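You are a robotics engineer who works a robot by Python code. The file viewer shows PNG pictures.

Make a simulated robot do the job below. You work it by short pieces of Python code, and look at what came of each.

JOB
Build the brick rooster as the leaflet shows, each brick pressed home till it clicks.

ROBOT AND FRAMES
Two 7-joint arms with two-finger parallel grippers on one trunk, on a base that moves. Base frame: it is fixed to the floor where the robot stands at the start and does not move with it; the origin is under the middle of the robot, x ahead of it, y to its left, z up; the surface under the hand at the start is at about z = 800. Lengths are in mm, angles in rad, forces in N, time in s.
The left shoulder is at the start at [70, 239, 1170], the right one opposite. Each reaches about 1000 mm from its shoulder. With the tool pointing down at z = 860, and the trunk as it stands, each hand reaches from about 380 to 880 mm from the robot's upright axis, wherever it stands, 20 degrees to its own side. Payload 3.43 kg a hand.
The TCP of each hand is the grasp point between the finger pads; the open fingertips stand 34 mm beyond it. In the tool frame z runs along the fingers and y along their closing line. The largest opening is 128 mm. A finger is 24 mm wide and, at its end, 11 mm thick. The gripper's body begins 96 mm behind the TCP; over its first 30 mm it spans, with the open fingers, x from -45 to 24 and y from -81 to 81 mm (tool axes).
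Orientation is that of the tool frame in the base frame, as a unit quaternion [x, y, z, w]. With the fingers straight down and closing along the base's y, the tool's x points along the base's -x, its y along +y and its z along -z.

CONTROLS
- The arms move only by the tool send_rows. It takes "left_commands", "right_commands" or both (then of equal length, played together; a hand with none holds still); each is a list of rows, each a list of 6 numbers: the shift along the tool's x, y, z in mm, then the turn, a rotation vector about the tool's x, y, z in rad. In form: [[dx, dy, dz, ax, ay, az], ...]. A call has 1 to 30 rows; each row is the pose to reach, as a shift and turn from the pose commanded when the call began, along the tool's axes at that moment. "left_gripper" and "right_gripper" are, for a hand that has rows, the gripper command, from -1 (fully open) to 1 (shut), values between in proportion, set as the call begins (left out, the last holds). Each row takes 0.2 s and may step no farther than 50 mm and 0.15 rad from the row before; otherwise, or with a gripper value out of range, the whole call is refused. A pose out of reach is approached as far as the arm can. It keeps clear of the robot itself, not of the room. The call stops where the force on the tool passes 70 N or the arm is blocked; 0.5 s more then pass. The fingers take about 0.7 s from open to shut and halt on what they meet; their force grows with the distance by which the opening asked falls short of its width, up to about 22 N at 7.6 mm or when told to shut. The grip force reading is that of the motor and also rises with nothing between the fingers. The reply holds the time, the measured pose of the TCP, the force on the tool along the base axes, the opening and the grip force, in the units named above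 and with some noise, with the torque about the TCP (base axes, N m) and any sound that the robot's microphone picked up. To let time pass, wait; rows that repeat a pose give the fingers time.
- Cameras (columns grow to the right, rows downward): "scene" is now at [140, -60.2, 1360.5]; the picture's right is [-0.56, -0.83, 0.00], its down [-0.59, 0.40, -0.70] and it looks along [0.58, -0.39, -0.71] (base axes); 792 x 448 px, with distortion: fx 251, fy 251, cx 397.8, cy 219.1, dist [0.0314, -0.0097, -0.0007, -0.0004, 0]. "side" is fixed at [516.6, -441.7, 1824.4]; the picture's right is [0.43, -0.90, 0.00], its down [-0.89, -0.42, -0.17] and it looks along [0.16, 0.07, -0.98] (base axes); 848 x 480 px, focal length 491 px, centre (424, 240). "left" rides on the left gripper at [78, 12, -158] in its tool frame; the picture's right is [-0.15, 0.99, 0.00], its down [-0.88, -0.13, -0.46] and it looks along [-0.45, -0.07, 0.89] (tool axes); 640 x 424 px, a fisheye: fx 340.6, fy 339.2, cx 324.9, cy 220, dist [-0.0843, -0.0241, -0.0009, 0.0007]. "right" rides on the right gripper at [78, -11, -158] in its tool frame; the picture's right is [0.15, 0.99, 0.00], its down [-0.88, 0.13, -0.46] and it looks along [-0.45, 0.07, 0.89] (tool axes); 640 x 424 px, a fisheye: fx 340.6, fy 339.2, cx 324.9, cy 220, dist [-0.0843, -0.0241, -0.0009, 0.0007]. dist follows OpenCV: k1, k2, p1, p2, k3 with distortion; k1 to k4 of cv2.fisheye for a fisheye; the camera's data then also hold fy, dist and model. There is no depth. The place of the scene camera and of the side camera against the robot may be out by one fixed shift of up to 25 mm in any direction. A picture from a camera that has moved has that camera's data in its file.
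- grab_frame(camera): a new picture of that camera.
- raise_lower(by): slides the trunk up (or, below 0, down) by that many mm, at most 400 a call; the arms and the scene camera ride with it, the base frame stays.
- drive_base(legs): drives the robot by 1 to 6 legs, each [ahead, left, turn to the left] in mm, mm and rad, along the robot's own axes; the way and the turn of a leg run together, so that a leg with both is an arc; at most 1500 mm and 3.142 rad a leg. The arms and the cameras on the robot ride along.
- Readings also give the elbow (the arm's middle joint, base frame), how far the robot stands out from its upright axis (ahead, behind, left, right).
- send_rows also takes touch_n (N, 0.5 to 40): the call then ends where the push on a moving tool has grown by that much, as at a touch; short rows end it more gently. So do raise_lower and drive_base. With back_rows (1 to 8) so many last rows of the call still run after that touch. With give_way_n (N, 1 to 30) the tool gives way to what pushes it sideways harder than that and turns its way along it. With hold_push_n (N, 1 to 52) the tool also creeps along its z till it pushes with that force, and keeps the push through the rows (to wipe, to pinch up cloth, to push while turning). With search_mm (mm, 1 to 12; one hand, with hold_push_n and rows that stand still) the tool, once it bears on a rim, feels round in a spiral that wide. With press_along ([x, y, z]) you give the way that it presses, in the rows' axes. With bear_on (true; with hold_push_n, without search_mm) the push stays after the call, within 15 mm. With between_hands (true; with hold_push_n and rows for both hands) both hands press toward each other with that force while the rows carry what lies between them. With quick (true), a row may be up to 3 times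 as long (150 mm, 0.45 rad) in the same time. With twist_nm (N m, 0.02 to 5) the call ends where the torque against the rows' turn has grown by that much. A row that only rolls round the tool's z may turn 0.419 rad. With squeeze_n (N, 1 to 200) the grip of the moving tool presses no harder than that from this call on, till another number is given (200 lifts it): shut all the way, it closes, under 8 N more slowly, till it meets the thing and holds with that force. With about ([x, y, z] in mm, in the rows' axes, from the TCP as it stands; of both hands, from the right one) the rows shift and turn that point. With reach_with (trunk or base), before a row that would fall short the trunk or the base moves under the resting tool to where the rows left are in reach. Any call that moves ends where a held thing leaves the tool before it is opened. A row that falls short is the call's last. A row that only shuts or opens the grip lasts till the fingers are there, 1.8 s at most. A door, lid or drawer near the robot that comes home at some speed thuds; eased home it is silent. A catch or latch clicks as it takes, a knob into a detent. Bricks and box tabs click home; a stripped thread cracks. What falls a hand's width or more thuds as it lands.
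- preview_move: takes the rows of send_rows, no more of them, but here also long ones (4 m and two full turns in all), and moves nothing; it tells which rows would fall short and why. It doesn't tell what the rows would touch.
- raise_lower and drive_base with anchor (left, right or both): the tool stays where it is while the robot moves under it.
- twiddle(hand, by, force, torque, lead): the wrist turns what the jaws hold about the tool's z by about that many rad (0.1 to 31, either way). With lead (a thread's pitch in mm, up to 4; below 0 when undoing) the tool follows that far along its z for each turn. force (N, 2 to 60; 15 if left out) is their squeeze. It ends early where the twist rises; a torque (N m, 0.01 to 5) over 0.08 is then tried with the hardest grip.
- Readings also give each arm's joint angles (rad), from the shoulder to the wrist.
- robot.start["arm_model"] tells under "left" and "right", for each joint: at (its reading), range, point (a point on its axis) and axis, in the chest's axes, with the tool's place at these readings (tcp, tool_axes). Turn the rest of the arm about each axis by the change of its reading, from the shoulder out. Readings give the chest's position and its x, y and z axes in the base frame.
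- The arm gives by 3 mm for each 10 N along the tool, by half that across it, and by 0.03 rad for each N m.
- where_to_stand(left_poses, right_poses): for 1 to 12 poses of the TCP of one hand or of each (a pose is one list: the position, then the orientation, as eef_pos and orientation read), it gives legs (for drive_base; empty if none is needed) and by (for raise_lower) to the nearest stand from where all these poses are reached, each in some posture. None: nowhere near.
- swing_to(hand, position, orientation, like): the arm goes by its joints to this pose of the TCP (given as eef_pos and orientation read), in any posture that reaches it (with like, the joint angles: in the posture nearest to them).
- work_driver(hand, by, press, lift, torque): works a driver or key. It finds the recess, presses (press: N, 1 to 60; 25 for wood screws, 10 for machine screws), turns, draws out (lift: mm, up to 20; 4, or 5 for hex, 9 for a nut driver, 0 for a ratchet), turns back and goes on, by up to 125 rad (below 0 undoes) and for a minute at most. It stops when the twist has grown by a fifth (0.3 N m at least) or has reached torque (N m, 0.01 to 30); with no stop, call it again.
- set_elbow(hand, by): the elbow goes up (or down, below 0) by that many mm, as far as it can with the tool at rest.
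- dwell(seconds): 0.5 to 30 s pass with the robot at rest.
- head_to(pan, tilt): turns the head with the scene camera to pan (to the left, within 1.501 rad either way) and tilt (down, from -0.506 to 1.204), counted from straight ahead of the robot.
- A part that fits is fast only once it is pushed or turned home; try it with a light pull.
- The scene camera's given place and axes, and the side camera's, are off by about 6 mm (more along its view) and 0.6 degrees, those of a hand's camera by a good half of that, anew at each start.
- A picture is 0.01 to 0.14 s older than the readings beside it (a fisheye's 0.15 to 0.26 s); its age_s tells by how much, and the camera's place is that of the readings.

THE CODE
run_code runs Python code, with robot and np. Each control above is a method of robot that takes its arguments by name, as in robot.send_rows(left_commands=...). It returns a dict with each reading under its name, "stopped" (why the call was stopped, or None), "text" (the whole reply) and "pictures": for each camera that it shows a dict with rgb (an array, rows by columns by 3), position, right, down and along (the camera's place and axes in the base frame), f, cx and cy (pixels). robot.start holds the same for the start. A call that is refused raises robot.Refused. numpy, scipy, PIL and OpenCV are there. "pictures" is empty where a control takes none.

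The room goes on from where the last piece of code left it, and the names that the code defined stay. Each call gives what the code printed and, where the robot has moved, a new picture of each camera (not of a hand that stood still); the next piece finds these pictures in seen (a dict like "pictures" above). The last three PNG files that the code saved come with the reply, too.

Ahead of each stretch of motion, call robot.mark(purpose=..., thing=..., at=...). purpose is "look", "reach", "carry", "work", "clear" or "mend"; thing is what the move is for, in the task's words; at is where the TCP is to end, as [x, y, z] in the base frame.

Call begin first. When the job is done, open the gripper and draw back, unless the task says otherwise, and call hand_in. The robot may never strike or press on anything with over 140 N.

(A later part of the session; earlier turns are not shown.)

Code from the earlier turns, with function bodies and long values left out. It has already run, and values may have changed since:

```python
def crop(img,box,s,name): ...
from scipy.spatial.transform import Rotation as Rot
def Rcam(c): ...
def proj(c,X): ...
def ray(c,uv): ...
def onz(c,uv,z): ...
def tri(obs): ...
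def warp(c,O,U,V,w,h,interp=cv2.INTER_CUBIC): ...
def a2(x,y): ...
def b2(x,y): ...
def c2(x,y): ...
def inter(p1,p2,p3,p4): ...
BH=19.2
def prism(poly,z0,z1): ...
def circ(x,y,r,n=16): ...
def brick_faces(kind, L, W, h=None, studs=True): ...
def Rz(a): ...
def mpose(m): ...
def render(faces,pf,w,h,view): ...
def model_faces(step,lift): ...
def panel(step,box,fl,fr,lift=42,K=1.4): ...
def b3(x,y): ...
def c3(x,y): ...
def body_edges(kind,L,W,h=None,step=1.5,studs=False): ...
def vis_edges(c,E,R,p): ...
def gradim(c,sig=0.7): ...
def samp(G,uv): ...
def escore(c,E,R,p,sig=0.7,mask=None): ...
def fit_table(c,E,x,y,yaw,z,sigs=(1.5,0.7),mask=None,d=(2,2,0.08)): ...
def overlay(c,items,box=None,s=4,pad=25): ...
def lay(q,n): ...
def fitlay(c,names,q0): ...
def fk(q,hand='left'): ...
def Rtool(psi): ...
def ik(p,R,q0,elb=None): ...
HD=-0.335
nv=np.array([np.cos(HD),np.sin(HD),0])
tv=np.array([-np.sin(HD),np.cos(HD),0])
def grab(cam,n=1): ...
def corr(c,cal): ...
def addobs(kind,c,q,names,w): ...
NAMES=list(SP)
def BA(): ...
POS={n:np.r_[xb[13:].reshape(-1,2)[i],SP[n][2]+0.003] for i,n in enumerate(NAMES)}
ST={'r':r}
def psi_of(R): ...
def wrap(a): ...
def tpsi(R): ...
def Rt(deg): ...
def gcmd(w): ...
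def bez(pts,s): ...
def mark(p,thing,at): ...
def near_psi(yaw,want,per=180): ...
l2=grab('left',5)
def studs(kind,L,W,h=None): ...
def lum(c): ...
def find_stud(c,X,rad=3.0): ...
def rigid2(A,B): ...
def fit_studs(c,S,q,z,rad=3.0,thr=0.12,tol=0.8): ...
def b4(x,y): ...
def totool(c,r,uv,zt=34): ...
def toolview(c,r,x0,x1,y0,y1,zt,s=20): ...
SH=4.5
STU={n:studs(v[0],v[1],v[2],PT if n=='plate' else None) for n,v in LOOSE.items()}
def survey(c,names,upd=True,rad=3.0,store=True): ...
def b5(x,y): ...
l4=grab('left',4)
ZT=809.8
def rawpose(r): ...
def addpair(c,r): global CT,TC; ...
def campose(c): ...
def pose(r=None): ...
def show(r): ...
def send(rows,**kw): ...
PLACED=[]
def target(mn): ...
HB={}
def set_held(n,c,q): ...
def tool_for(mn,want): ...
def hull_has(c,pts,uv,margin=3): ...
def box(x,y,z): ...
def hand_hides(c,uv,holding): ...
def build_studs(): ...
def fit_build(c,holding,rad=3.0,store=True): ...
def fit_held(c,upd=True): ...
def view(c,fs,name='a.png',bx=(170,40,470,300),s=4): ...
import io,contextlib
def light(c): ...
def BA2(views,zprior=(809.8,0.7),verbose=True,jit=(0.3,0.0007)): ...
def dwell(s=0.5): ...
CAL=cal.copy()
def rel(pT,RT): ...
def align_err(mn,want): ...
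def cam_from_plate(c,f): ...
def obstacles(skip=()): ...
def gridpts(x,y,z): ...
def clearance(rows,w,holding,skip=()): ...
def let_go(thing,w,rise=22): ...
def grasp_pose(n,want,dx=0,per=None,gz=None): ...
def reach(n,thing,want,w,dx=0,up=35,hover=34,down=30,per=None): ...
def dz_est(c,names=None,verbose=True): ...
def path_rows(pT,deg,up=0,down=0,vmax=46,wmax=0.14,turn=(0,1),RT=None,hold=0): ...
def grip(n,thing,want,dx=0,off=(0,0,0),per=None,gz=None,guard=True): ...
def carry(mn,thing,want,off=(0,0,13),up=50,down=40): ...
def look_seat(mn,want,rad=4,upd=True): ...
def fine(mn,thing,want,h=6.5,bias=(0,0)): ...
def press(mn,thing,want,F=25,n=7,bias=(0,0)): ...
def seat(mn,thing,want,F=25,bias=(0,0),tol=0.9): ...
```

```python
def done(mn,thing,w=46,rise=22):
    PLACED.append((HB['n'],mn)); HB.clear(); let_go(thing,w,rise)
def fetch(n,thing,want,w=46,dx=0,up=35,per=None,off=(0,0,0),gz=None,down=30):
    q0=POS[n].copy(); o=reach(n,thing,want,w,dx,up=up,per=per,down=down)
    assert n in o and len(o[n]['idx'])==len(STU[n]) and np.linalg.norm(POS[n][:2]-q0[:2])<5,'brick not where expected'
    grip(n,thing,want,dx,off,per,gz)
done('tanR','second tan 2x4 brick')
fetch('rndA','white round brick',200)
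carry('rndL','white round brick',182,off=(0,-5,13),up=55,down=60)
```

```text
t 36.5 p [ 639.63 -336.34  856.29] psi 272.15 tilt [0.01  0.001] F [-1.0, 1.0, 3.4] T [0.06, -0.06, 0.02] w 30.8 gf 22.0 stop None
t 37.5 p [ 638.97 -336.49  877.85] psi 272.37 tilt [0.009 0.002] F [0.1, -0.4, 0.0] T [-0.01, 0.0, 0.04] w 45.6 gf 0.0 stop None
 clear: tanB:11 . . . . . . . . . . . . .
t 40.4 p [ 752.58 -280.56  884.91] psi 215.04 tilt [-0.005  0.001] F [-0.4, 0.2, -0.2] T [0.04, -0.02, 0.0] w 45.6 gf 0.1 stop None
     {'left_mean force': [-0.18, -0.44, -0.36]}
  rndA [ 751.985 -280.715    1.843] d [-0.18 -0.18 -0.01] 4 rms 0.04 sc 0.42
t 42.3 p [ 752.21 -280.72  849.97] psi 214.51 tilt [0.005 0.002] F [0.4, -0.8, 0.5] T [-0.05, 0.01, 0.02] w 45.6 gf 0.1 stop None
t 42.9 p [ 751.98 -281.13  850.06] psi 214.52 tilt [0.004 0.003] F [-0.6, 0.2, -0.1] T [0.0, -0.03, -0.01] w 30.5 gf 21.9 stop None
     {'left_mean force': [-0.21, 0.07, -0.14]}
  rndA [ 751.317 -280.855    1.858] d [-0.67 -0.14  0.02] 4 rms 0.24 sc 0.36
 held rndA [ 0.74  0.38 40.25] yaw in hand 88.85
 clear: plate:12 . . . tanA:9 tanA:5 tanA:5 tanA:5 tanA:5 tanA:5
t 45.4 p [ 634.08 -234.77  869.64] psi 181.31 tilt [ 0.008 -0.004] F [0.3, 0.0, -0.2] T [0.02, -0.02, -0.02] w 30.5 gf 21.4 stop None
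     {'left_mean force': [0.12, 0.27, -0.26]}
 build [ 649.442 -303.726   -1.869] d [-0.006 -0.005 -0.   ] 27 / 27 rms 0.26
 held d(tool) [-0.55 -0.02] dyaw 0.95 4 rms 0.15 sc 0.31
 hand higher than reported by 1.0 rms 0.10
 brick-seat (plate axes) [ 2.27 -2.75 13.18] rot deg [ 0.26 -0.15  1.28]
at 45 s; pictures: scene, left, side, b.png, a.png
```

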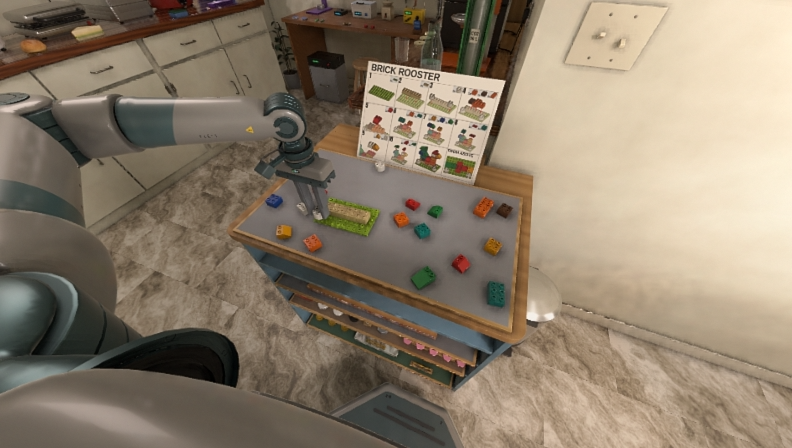

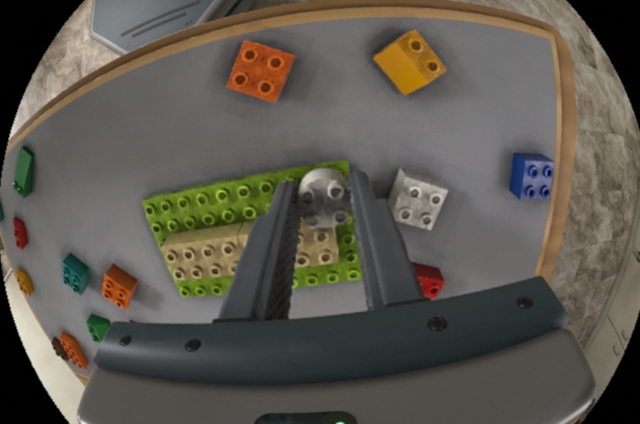

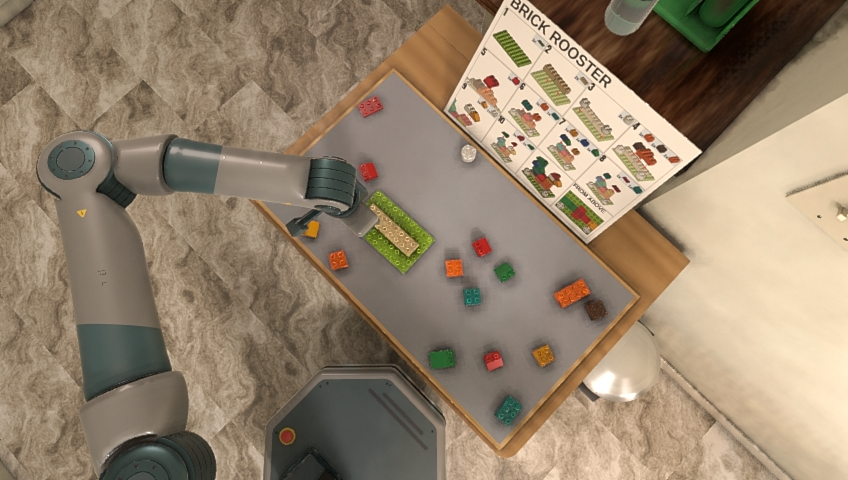

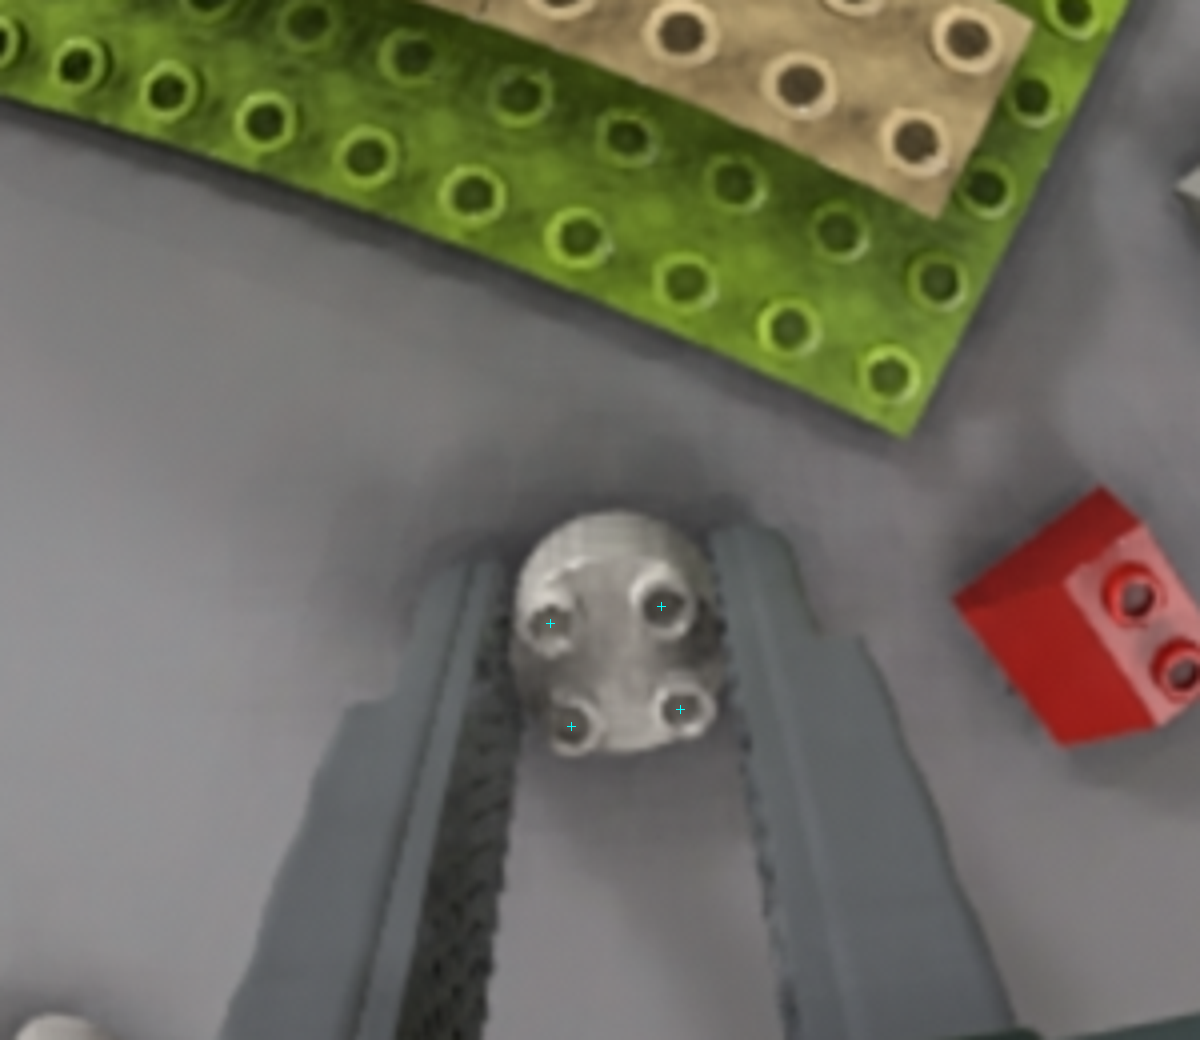

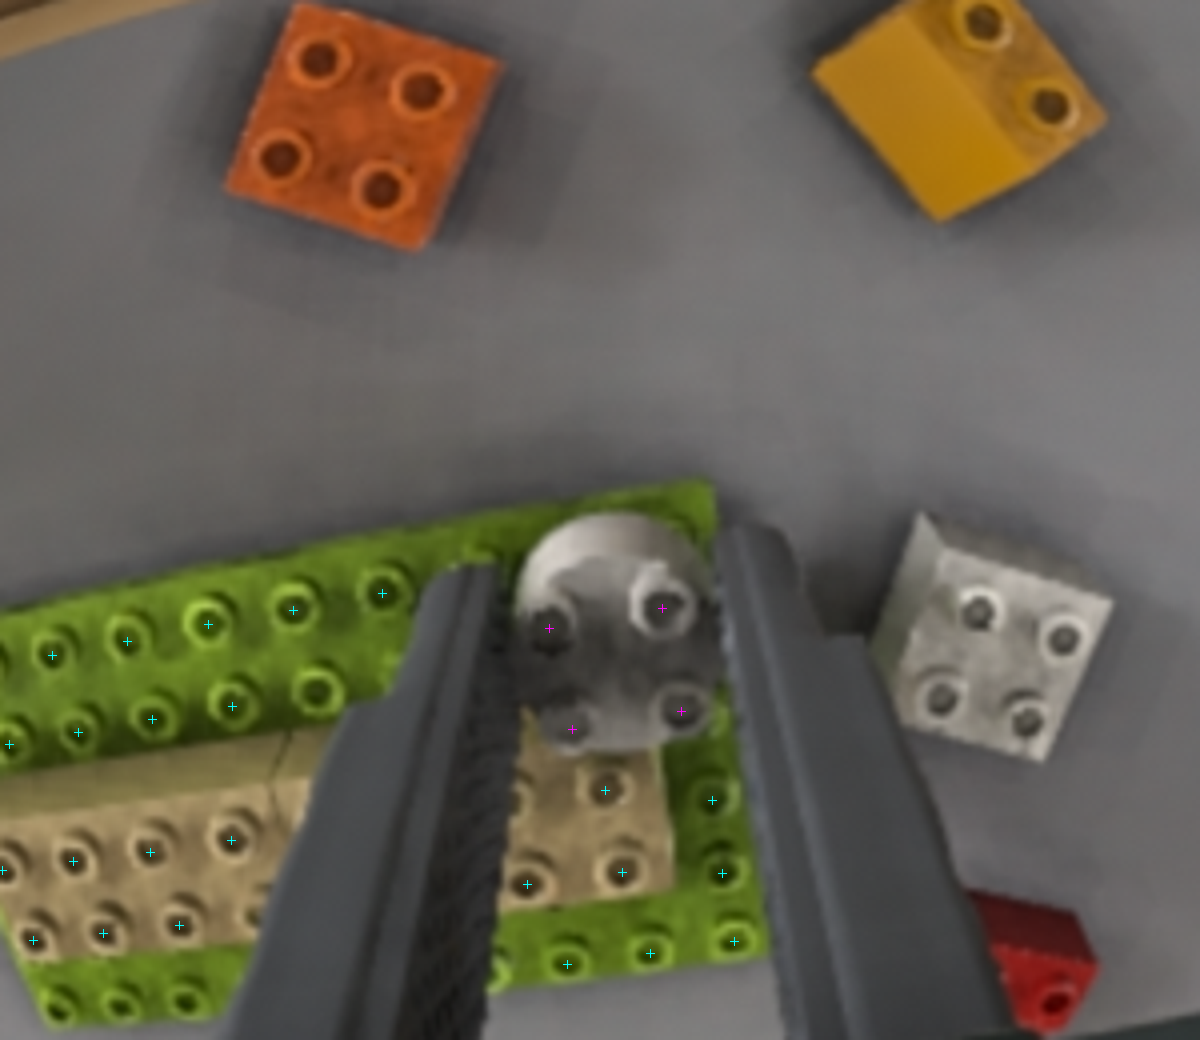

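```python
o=survey(ST['c'],['white','orA','beak'],upd=False,store=False,rad=5)
ok=seat('rndL','white round brick',182,F=22)
print(clearance([np.zeros(6)],42,False,skip=('rndA','plate','tanA')))
```

```text
white [ 670.238 -182.418   -0.735] d [ 1.13  0.05 -0.  ] 4 rms 0.05 sc 0.47
  orA [ 548.447 -233.765   -0.848] d [ 1.58  0.2  -0.  ] 4 rms 0.06 sc 0.52
  beak [ 582.617 -151.087   -1.315] d [ 1.32 -0.23 -0.01] 2 rms 0.02 sc 0.48
t 46.5 p [ 635.48 -234.23  862.73] psi 179.74 tilt [ 0.005 -0.003] F [0.7, 0.3, 0.2] T [-0.02, 0.04, -0.01] w 30.5 gf 21.8 stop None
     {'left_mean force': [0.01, 0.23, 0.24]}
 build [ 648.195 -303.827   -1.87 ] d [ 0.006  0.001 -0.   ] 26 / 26 rms 0.19
 held d(tool) [ 0.06 -0.01] dyaw 0.25 3 rms 0.2 sc 0.32
 hand higher than reported by 0.5 rms 0.10
 brick-seat (plate axes) [ 0.95 -0.67  6.27] rot deg [ 0.08 -0.17  0.04]
Traceback (most recent call last):
  File "code30", line 3, in <module>
    ok=seat('rndL','white round brick',182,F=22)
  File "code28", line 17, in seat
    assert np.hypot(*(e[:2]-bias))<tol and abs(e2[2])<0.015 and e[2]>3.5,'not aligned'
           ^^^^^^^^^^^^^^^^^^^^^^^^^^^^^^^^^^^^^^^^^^^^^^^^^^^^^^^^^^^^^
AssertionError: not aligned
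at 47 s; pictures: scene, left, side, a.png
```

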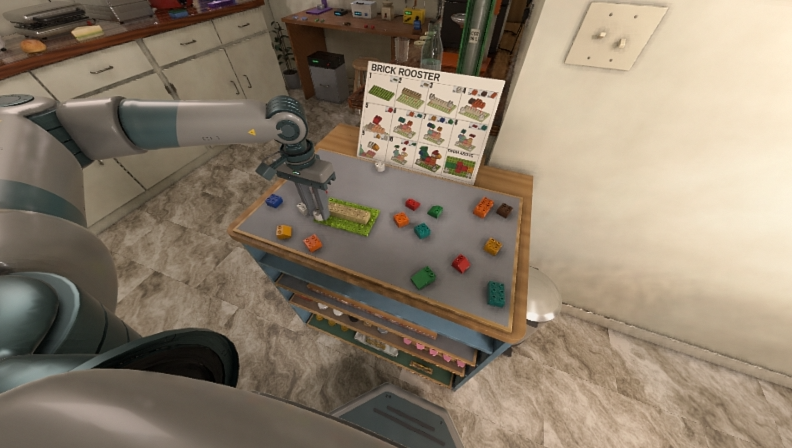

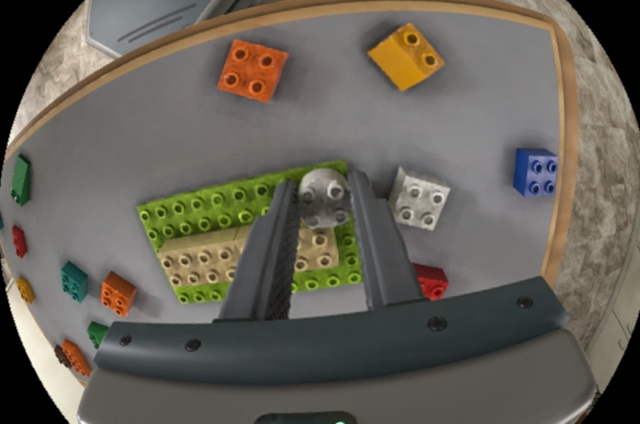

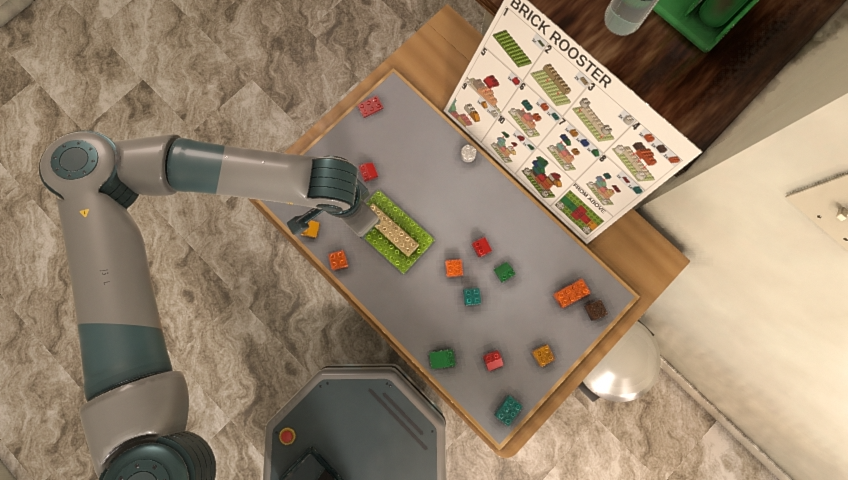

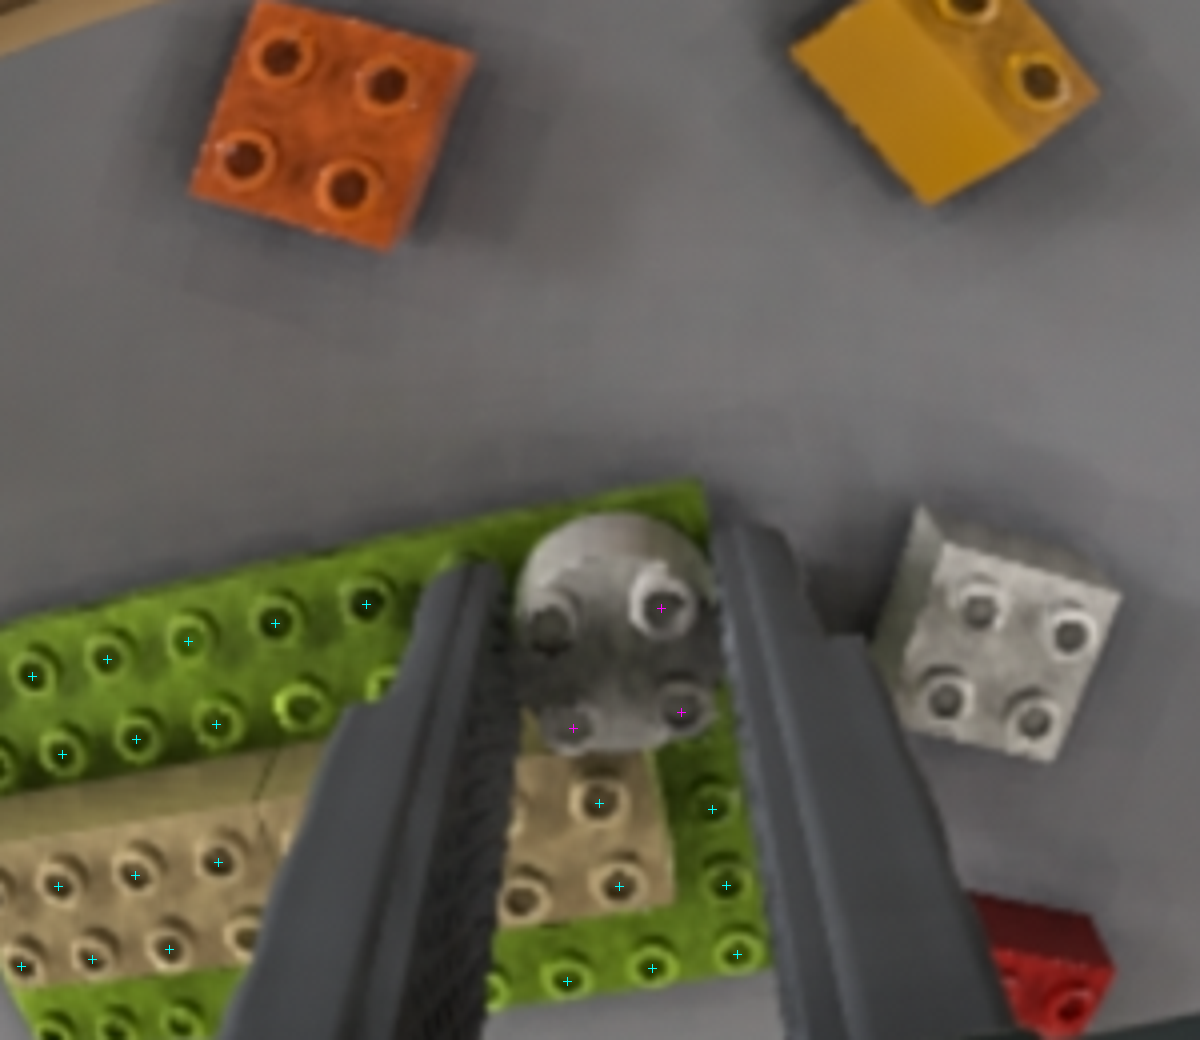

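```python
print(press('rndL','white round brick',182,F=22))
print(clearance([np.zeros(6)],42,False,skip=('rndA','plate','tanA')))
```

```text
t 48.1 p [ 636.78 -233.18  856.93] psi 179.86 tilt [ 0.005 -0.004] F [-5.0, 2.5, 21.7] T [0.06, 0.13, 0.01] w 30.5 gf 22.0 stop None
     {'left_mean force': [-3.58, 1.33, 15.77], 'heard': 'click'}
 build [ 648.472 -303.458   -1.873] d [ 0.025 -0.017 -0.001] 28 / 28 rms 0.21
 held d(tool) [-0.01  0.03] dyaw -0.22 4 rms 0.21 sc 0.26
 hand higher than reported by 0.0 rms 0.15
 brick-seat (plate axes) [ 0.12 -0.1   0.47] rot deg [ 0.12 -0.2   0.37]
(True, np.float64(0.47296385982144784))
 clear: white:9
9.224726884563188
at 48 s; pictures: scene, left, side, a.png
```

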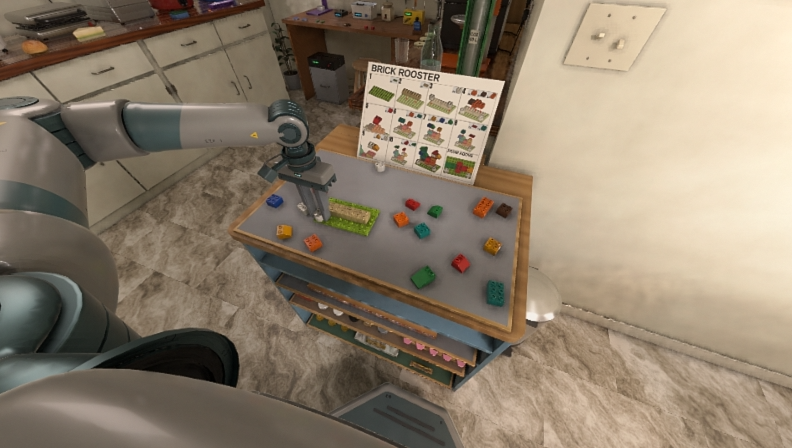

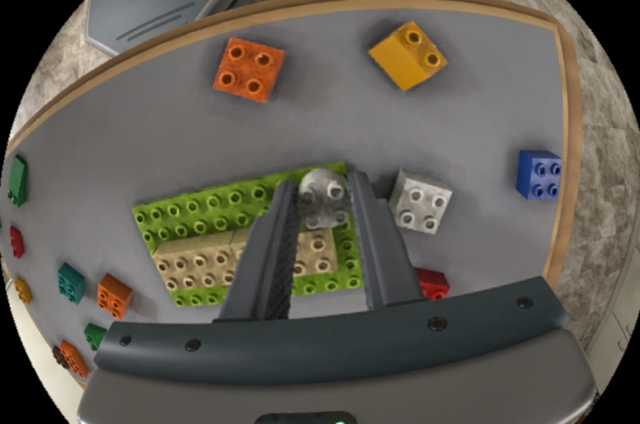

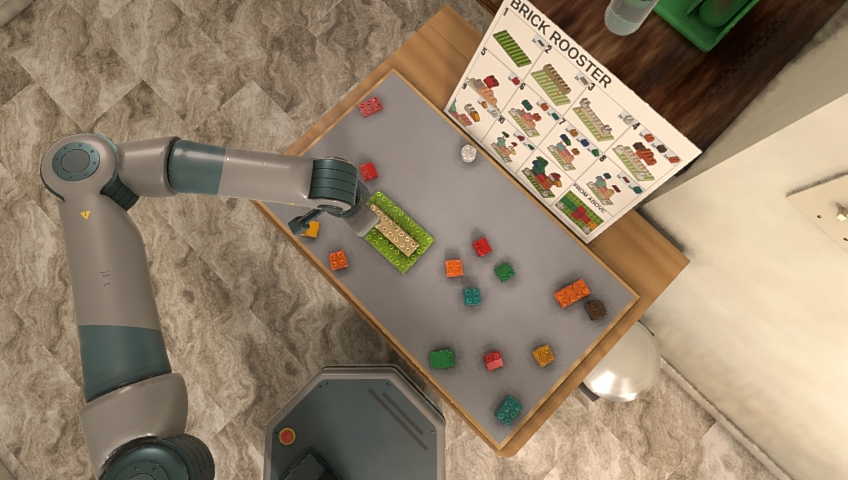

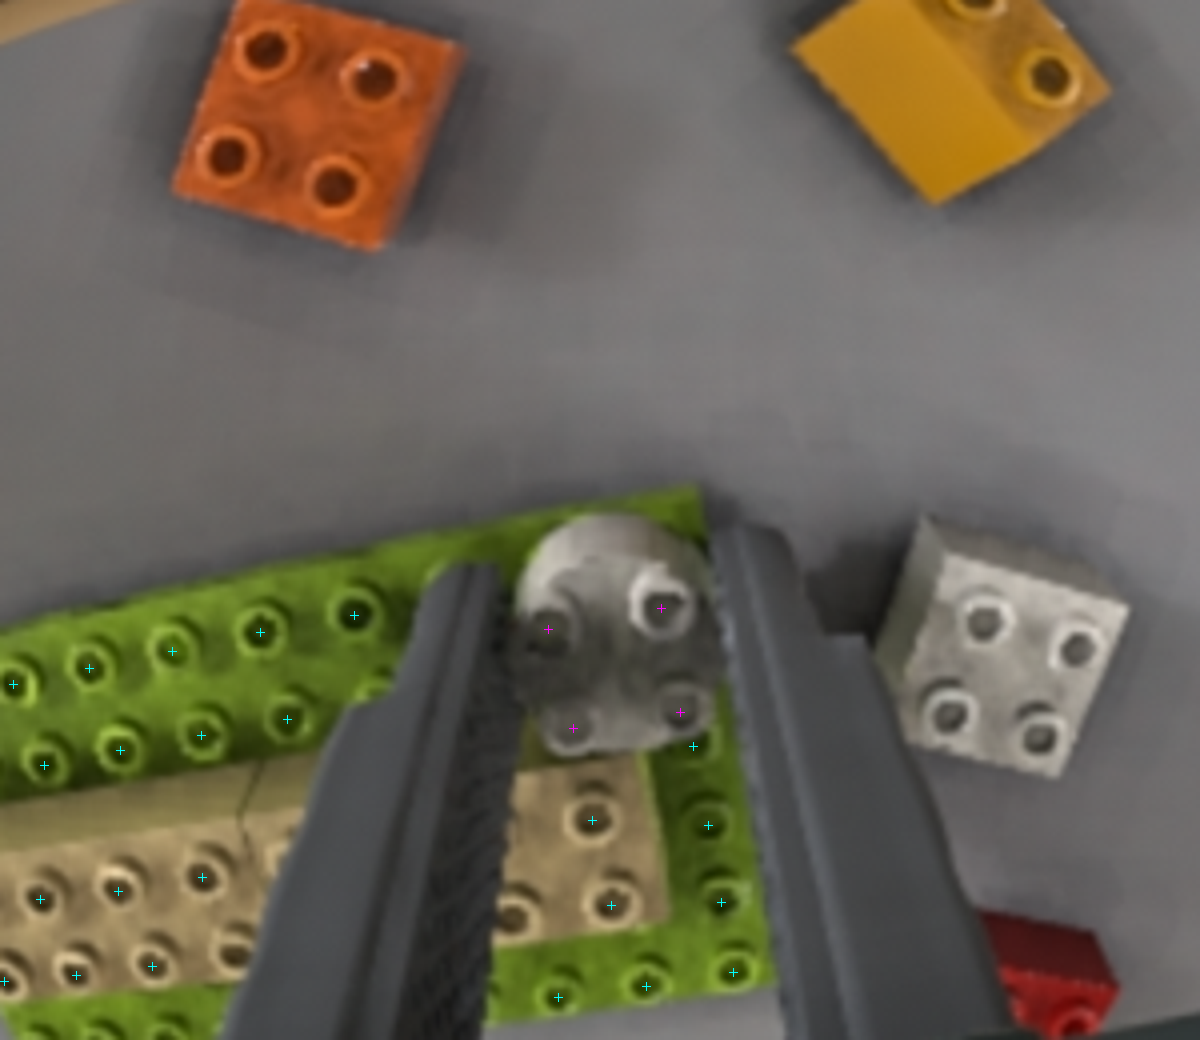

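```python
def seat(mn,thing,want,F=22,bias=(0,0),tol=1.4):
    e,e2=fine(mn,thing,want,bias=bias)
    assert np.hypot(*(e[:2]-bias))<tol and abs(e2[2])<0.02 and e[2]>3.5,'not aligned'
    ok,dz=press(mn,thing,want,F,bias=bias); print('CLICK' if ok else 'NO CLICK','dz %.1f'%dz); return ok
done('rndL','white round brick',w=42)
fetch('rndB','second white round brick',190,up=40)
carry('rndR','second white round brick',182,off=(0,-6,13),up=55,down=65)
```

```text
t 48.9 p [ 636.27 -232.77  856.43] psi 179.86 tilt [ 0.006 -0.003] F [0.0, -0.6, 0.2] T [0.02, 0.01, 0.02] w 30.9 gf 22.0 stop None
t 50.4 p [ 637.46 -234.4   878.66] psi 179.79 tilt [ 0.005 -0.004] F [0.3, -0.4, 0.4] T [0.0, -0.01, -0.02] w 41.4 gf 0.1 stop None
 clear: tanA:11 . . . . . . . . . . . .
t 53.4 p [ 867.65 -379.48  884.13] psi 192.82 tilt [-0.004  0.001] F [0.4, 0.5, -0.2] T [0.04, -0.02, 0.02] w 45.6 gf 0.0 stop None
     {'left_mean force': [0.02, -0.05, -0.02]}
  rndB [ 868.312 -380.261    1.444] d [-0.17  0.47 -0.01] 4 rms 0.21 sc 0.41
t 55.5 p [ 868.13 -381.59  849.87] psi 191.70 tilt [0.006 0.004] F [-0.7, 0.6, 0.1] T [-0.01, 0.02, 0.01] w 45.6 gf 0.0 stop None
t 56.5 p [ 869.38 -381.12  848.81] psi 191.70 tilt [0.004 0.007] F [-1.0, 0.5, 0.1] T [-0.01, -0.01, 0.03] w 30.4 gf 21.9 stop None
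     {'left_mean force': [-0.23, -0.16, 0.09]}
  rndB [ 869.816 -380.709    1.474] d [ 1.5  -0.45  0.03] 4 rms 0.32 sc 0.31
 held rndB [-0.24  0.17 39.01] yaw in hand 88.06
 clear: . . . . . . tanB:10 tanB:6 tanB:6 tanB:6 tanB:6 tanB:6
t 59.4 p [ 591.83 -352.46  869.35] psi 179.96 tilt [0.003 0.003] F [-0.1, 0.7, 0.6] T [0.01, -0.03, 0.0] w 30.4 gf 21.6 stop None
     {'left_mean force': [-0.16, 0.08, 0.18]}
 build [ 647.257 -303.517   -1.884] d [-0.001 -0.     0.   ] 33 / 33 rms 0.19
 held d(tool) [-0.15 -0.  ] dyaw 0.02 4 rms 0.26 sc 0.39
 hand higher than reported by 0.0 rms 0.14
 brick-seat (plate axes) [-0.69 -5.22 14.13] rot deg [-0.13 -0.19  0.65]
at 59 s; pictures: scene, left, side, b.png, a.png
```

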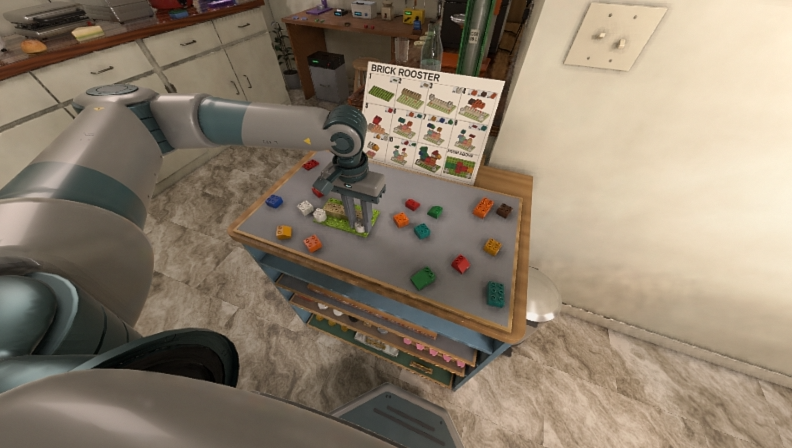

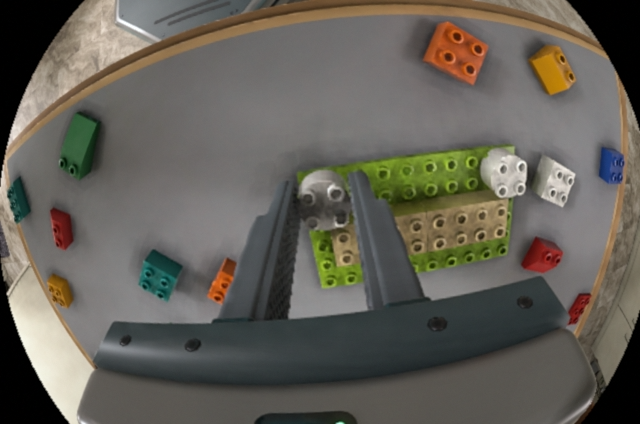

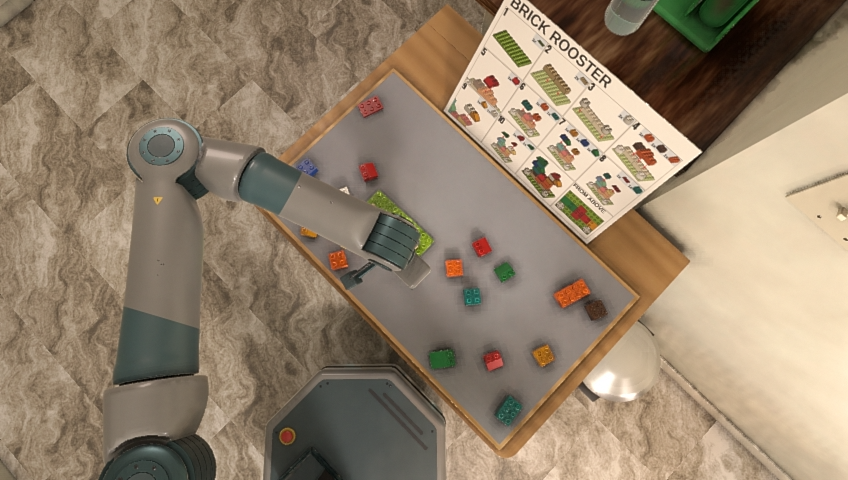

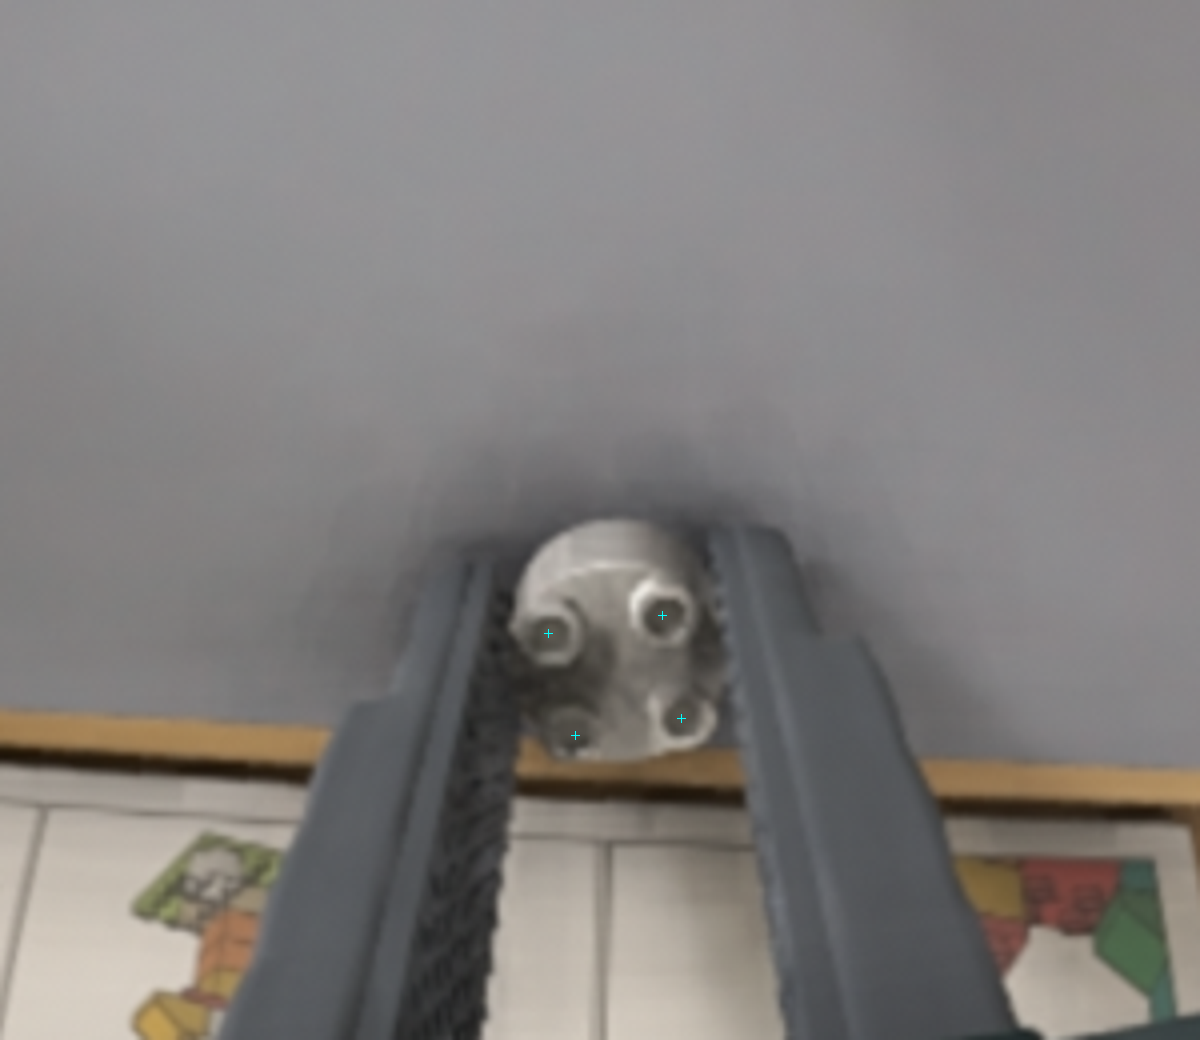

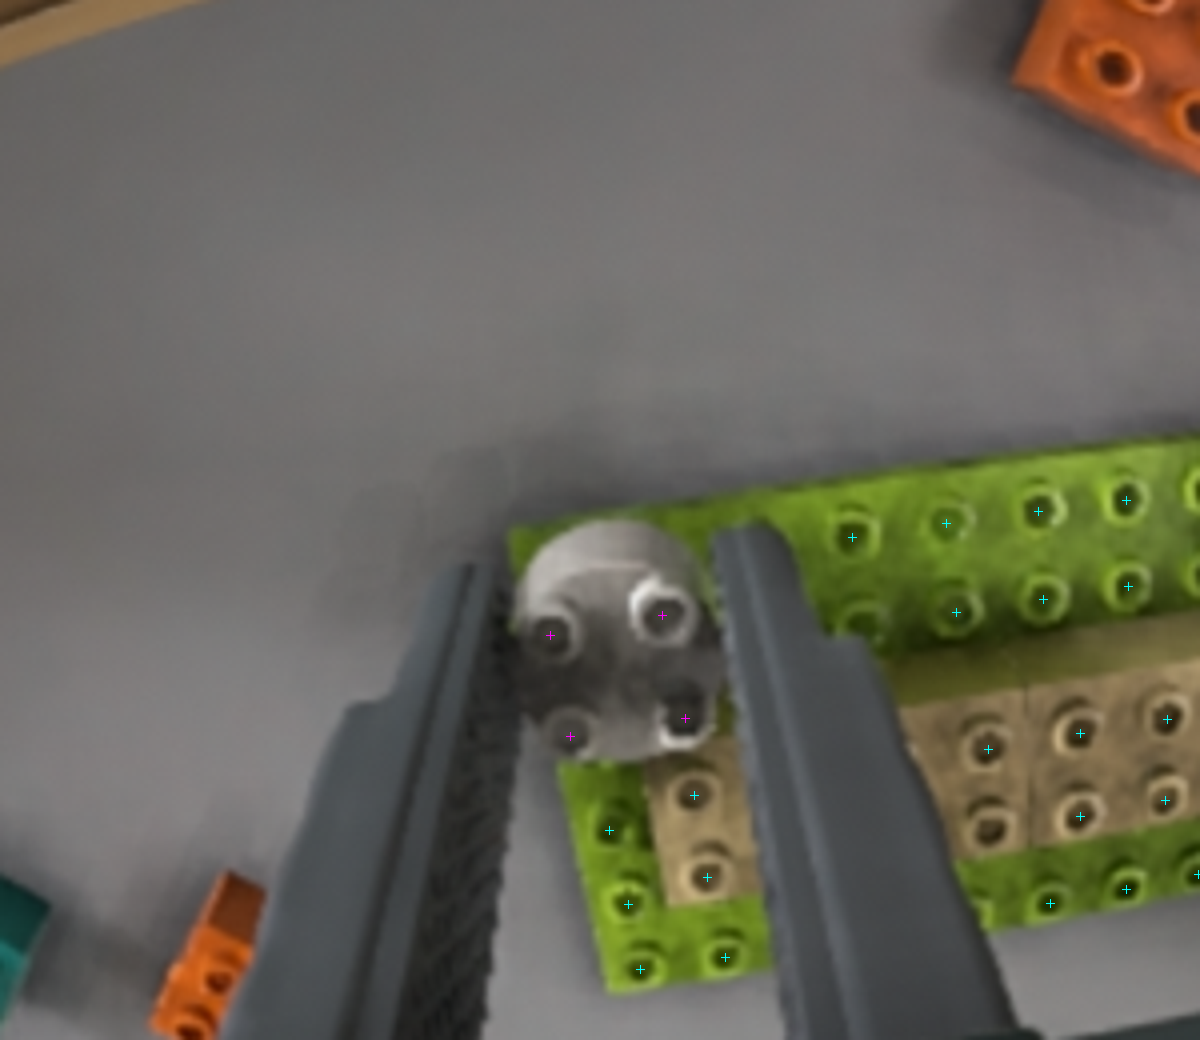

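```python
ok=seat('rndR','second white round brick',182)
```

```text
t 60.5 p [ 596.37 -354.55  861.18] psi 179.44 tilt [0.007 0.006] F [-0.4, 0.4, 0.1] T [-0.03, 0.0, 0.01] w 30.4 gf 21.7 stop None
     {'left_mean force': [0.09, -0.28, -0.17]}
 build [ 647.414 -302.72    -1.882] d [-0.002 -0.001  0.   ] 33 / 33 rms 0.23
 held d(tool) [ 0. -0.] dyaw -0.08 4 rms 0.27 sc 0.25
 hand higher than reported by 0.5 rms 0.12
 brick-seat (plate axes) [ 0.52 -0.14  5.98] rot deg [ 0.05  0.02 -0.03]
t 62.2 p [ 597.13 -354.51  854.67] psi 179.57 tilt [0.013 0.004] F [-2.8, 4.2, 22.2] T [0.07, 0.06, 0.05] w 30.6 gf 21.9 stop None
     {'left_mean force': [-1.44, 2.39, 16.51], 'heard': 'click'}
 build [ 648.101 -303.27    -1.885] d [-0.001  0.002 -0.   ] 33 / 34 rms 0.18
 held d(tool) [-0.15  0.05] dyaw 0.50 4 rms 0.25 sc 0.33
 hand higher than reported by 0.0 rms 0.13
 brick-seat (plate axes) [ 0.02  0.15 -0.54] rot deg [0.42 0.02 0.24]
CLICK dz -0.5
at 62 s; pictures: scene, left, side, a.png
```

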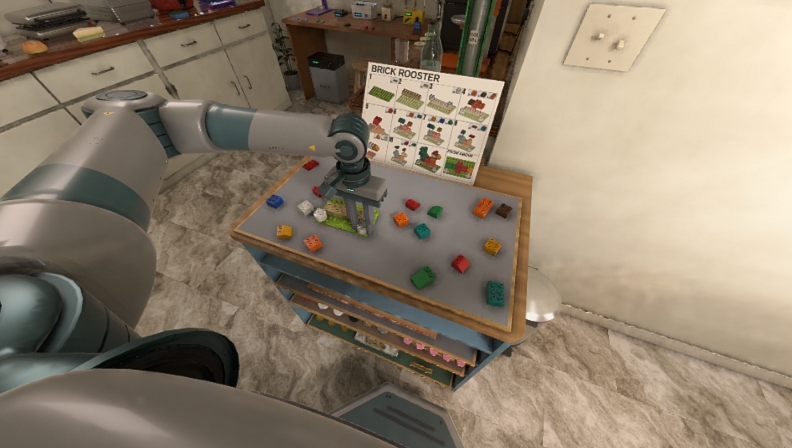

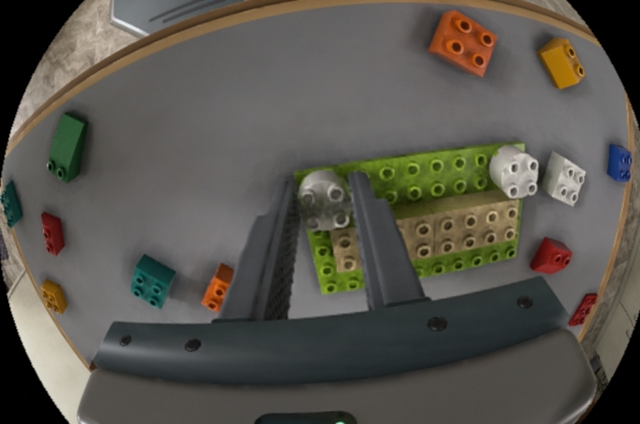

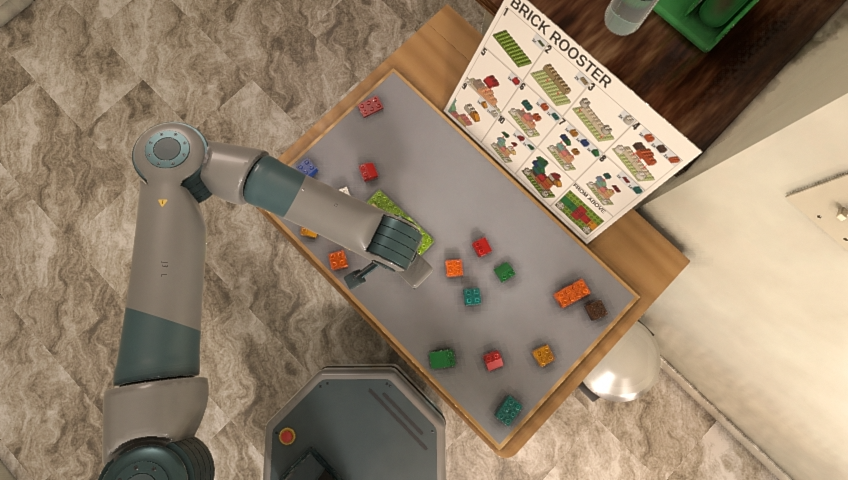

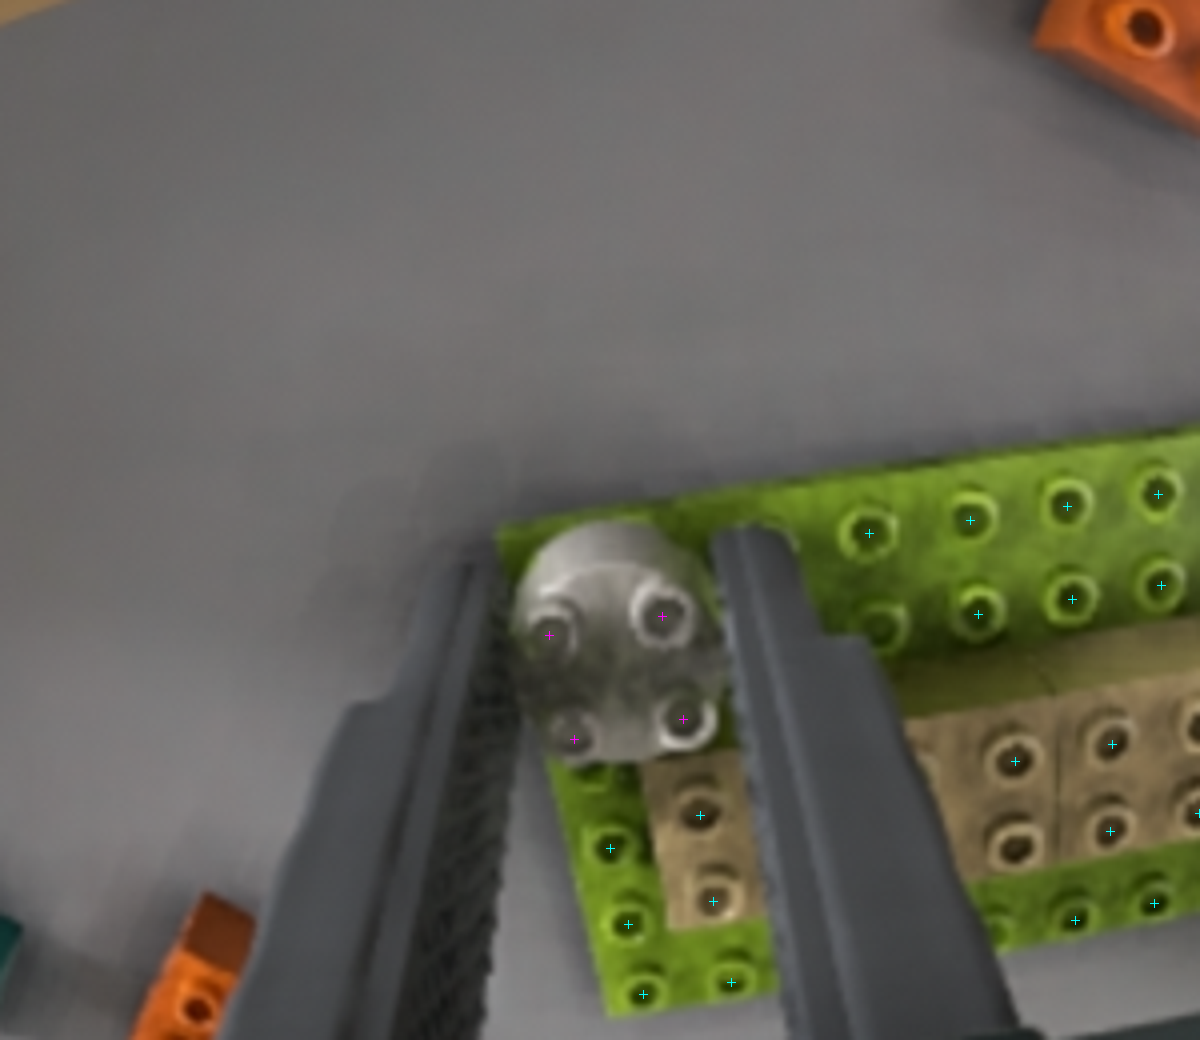

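```python
done('rndR','second white round brick',w=42)
o=reach('or24','orange 2x4 brick',170,43,up=35)
o=survey(ST['c'],['brown','yel'],rad=5)
pT,ps=grasp_pose('or24',170); print(clearance(path_rows(pT,ps,down=22,vmax=15),43,False,skip=('or24',)))
```

```text
t 63.0 p [ 597.37 -355.26  854.6 ] psi 179.47 tilt [0.008 0.005] F [1.2, 0.7, -0.7] T [0.02, -0.04, 0.06] w 30.6 gf 22.1 stop None
t 64.1 p [ 597.95 -355.67  877.07] psi 179.46 tilt [0.007 0.005] F [-0.5, -0.7, -0.3] T [0.01, 0.01, -0.02] w 41.7 gf 0.0 stop None
 clear: tanB:9 . . . . . . . . . . . . .
t 66.9 p [ 688.12 -692.34  883.57] psi 161.87 tilt [-0.     0.001] F [0.2, 0.6, -0.5] T [0.02, 0.03, 0.0] w 42.9 gf 0.0 stop None
     {'left_mean force': [-0.08, 0.47, 0.28]}
  or24 [ 690.155 -691.817   -0.637] d [2.22 0.39 0.01] 8 rms 0.18 sc 0.43
  yel [ 553.825 -687.585   -0.669] d [3.05 0.68 0.02] 4 rms 0.07 sc 0.68
 clear: brown:12 brown:5 brown:4 brown:4 brown:4
3.89786362014791
at 67 s; pictures: scene, left, side, a.png
```

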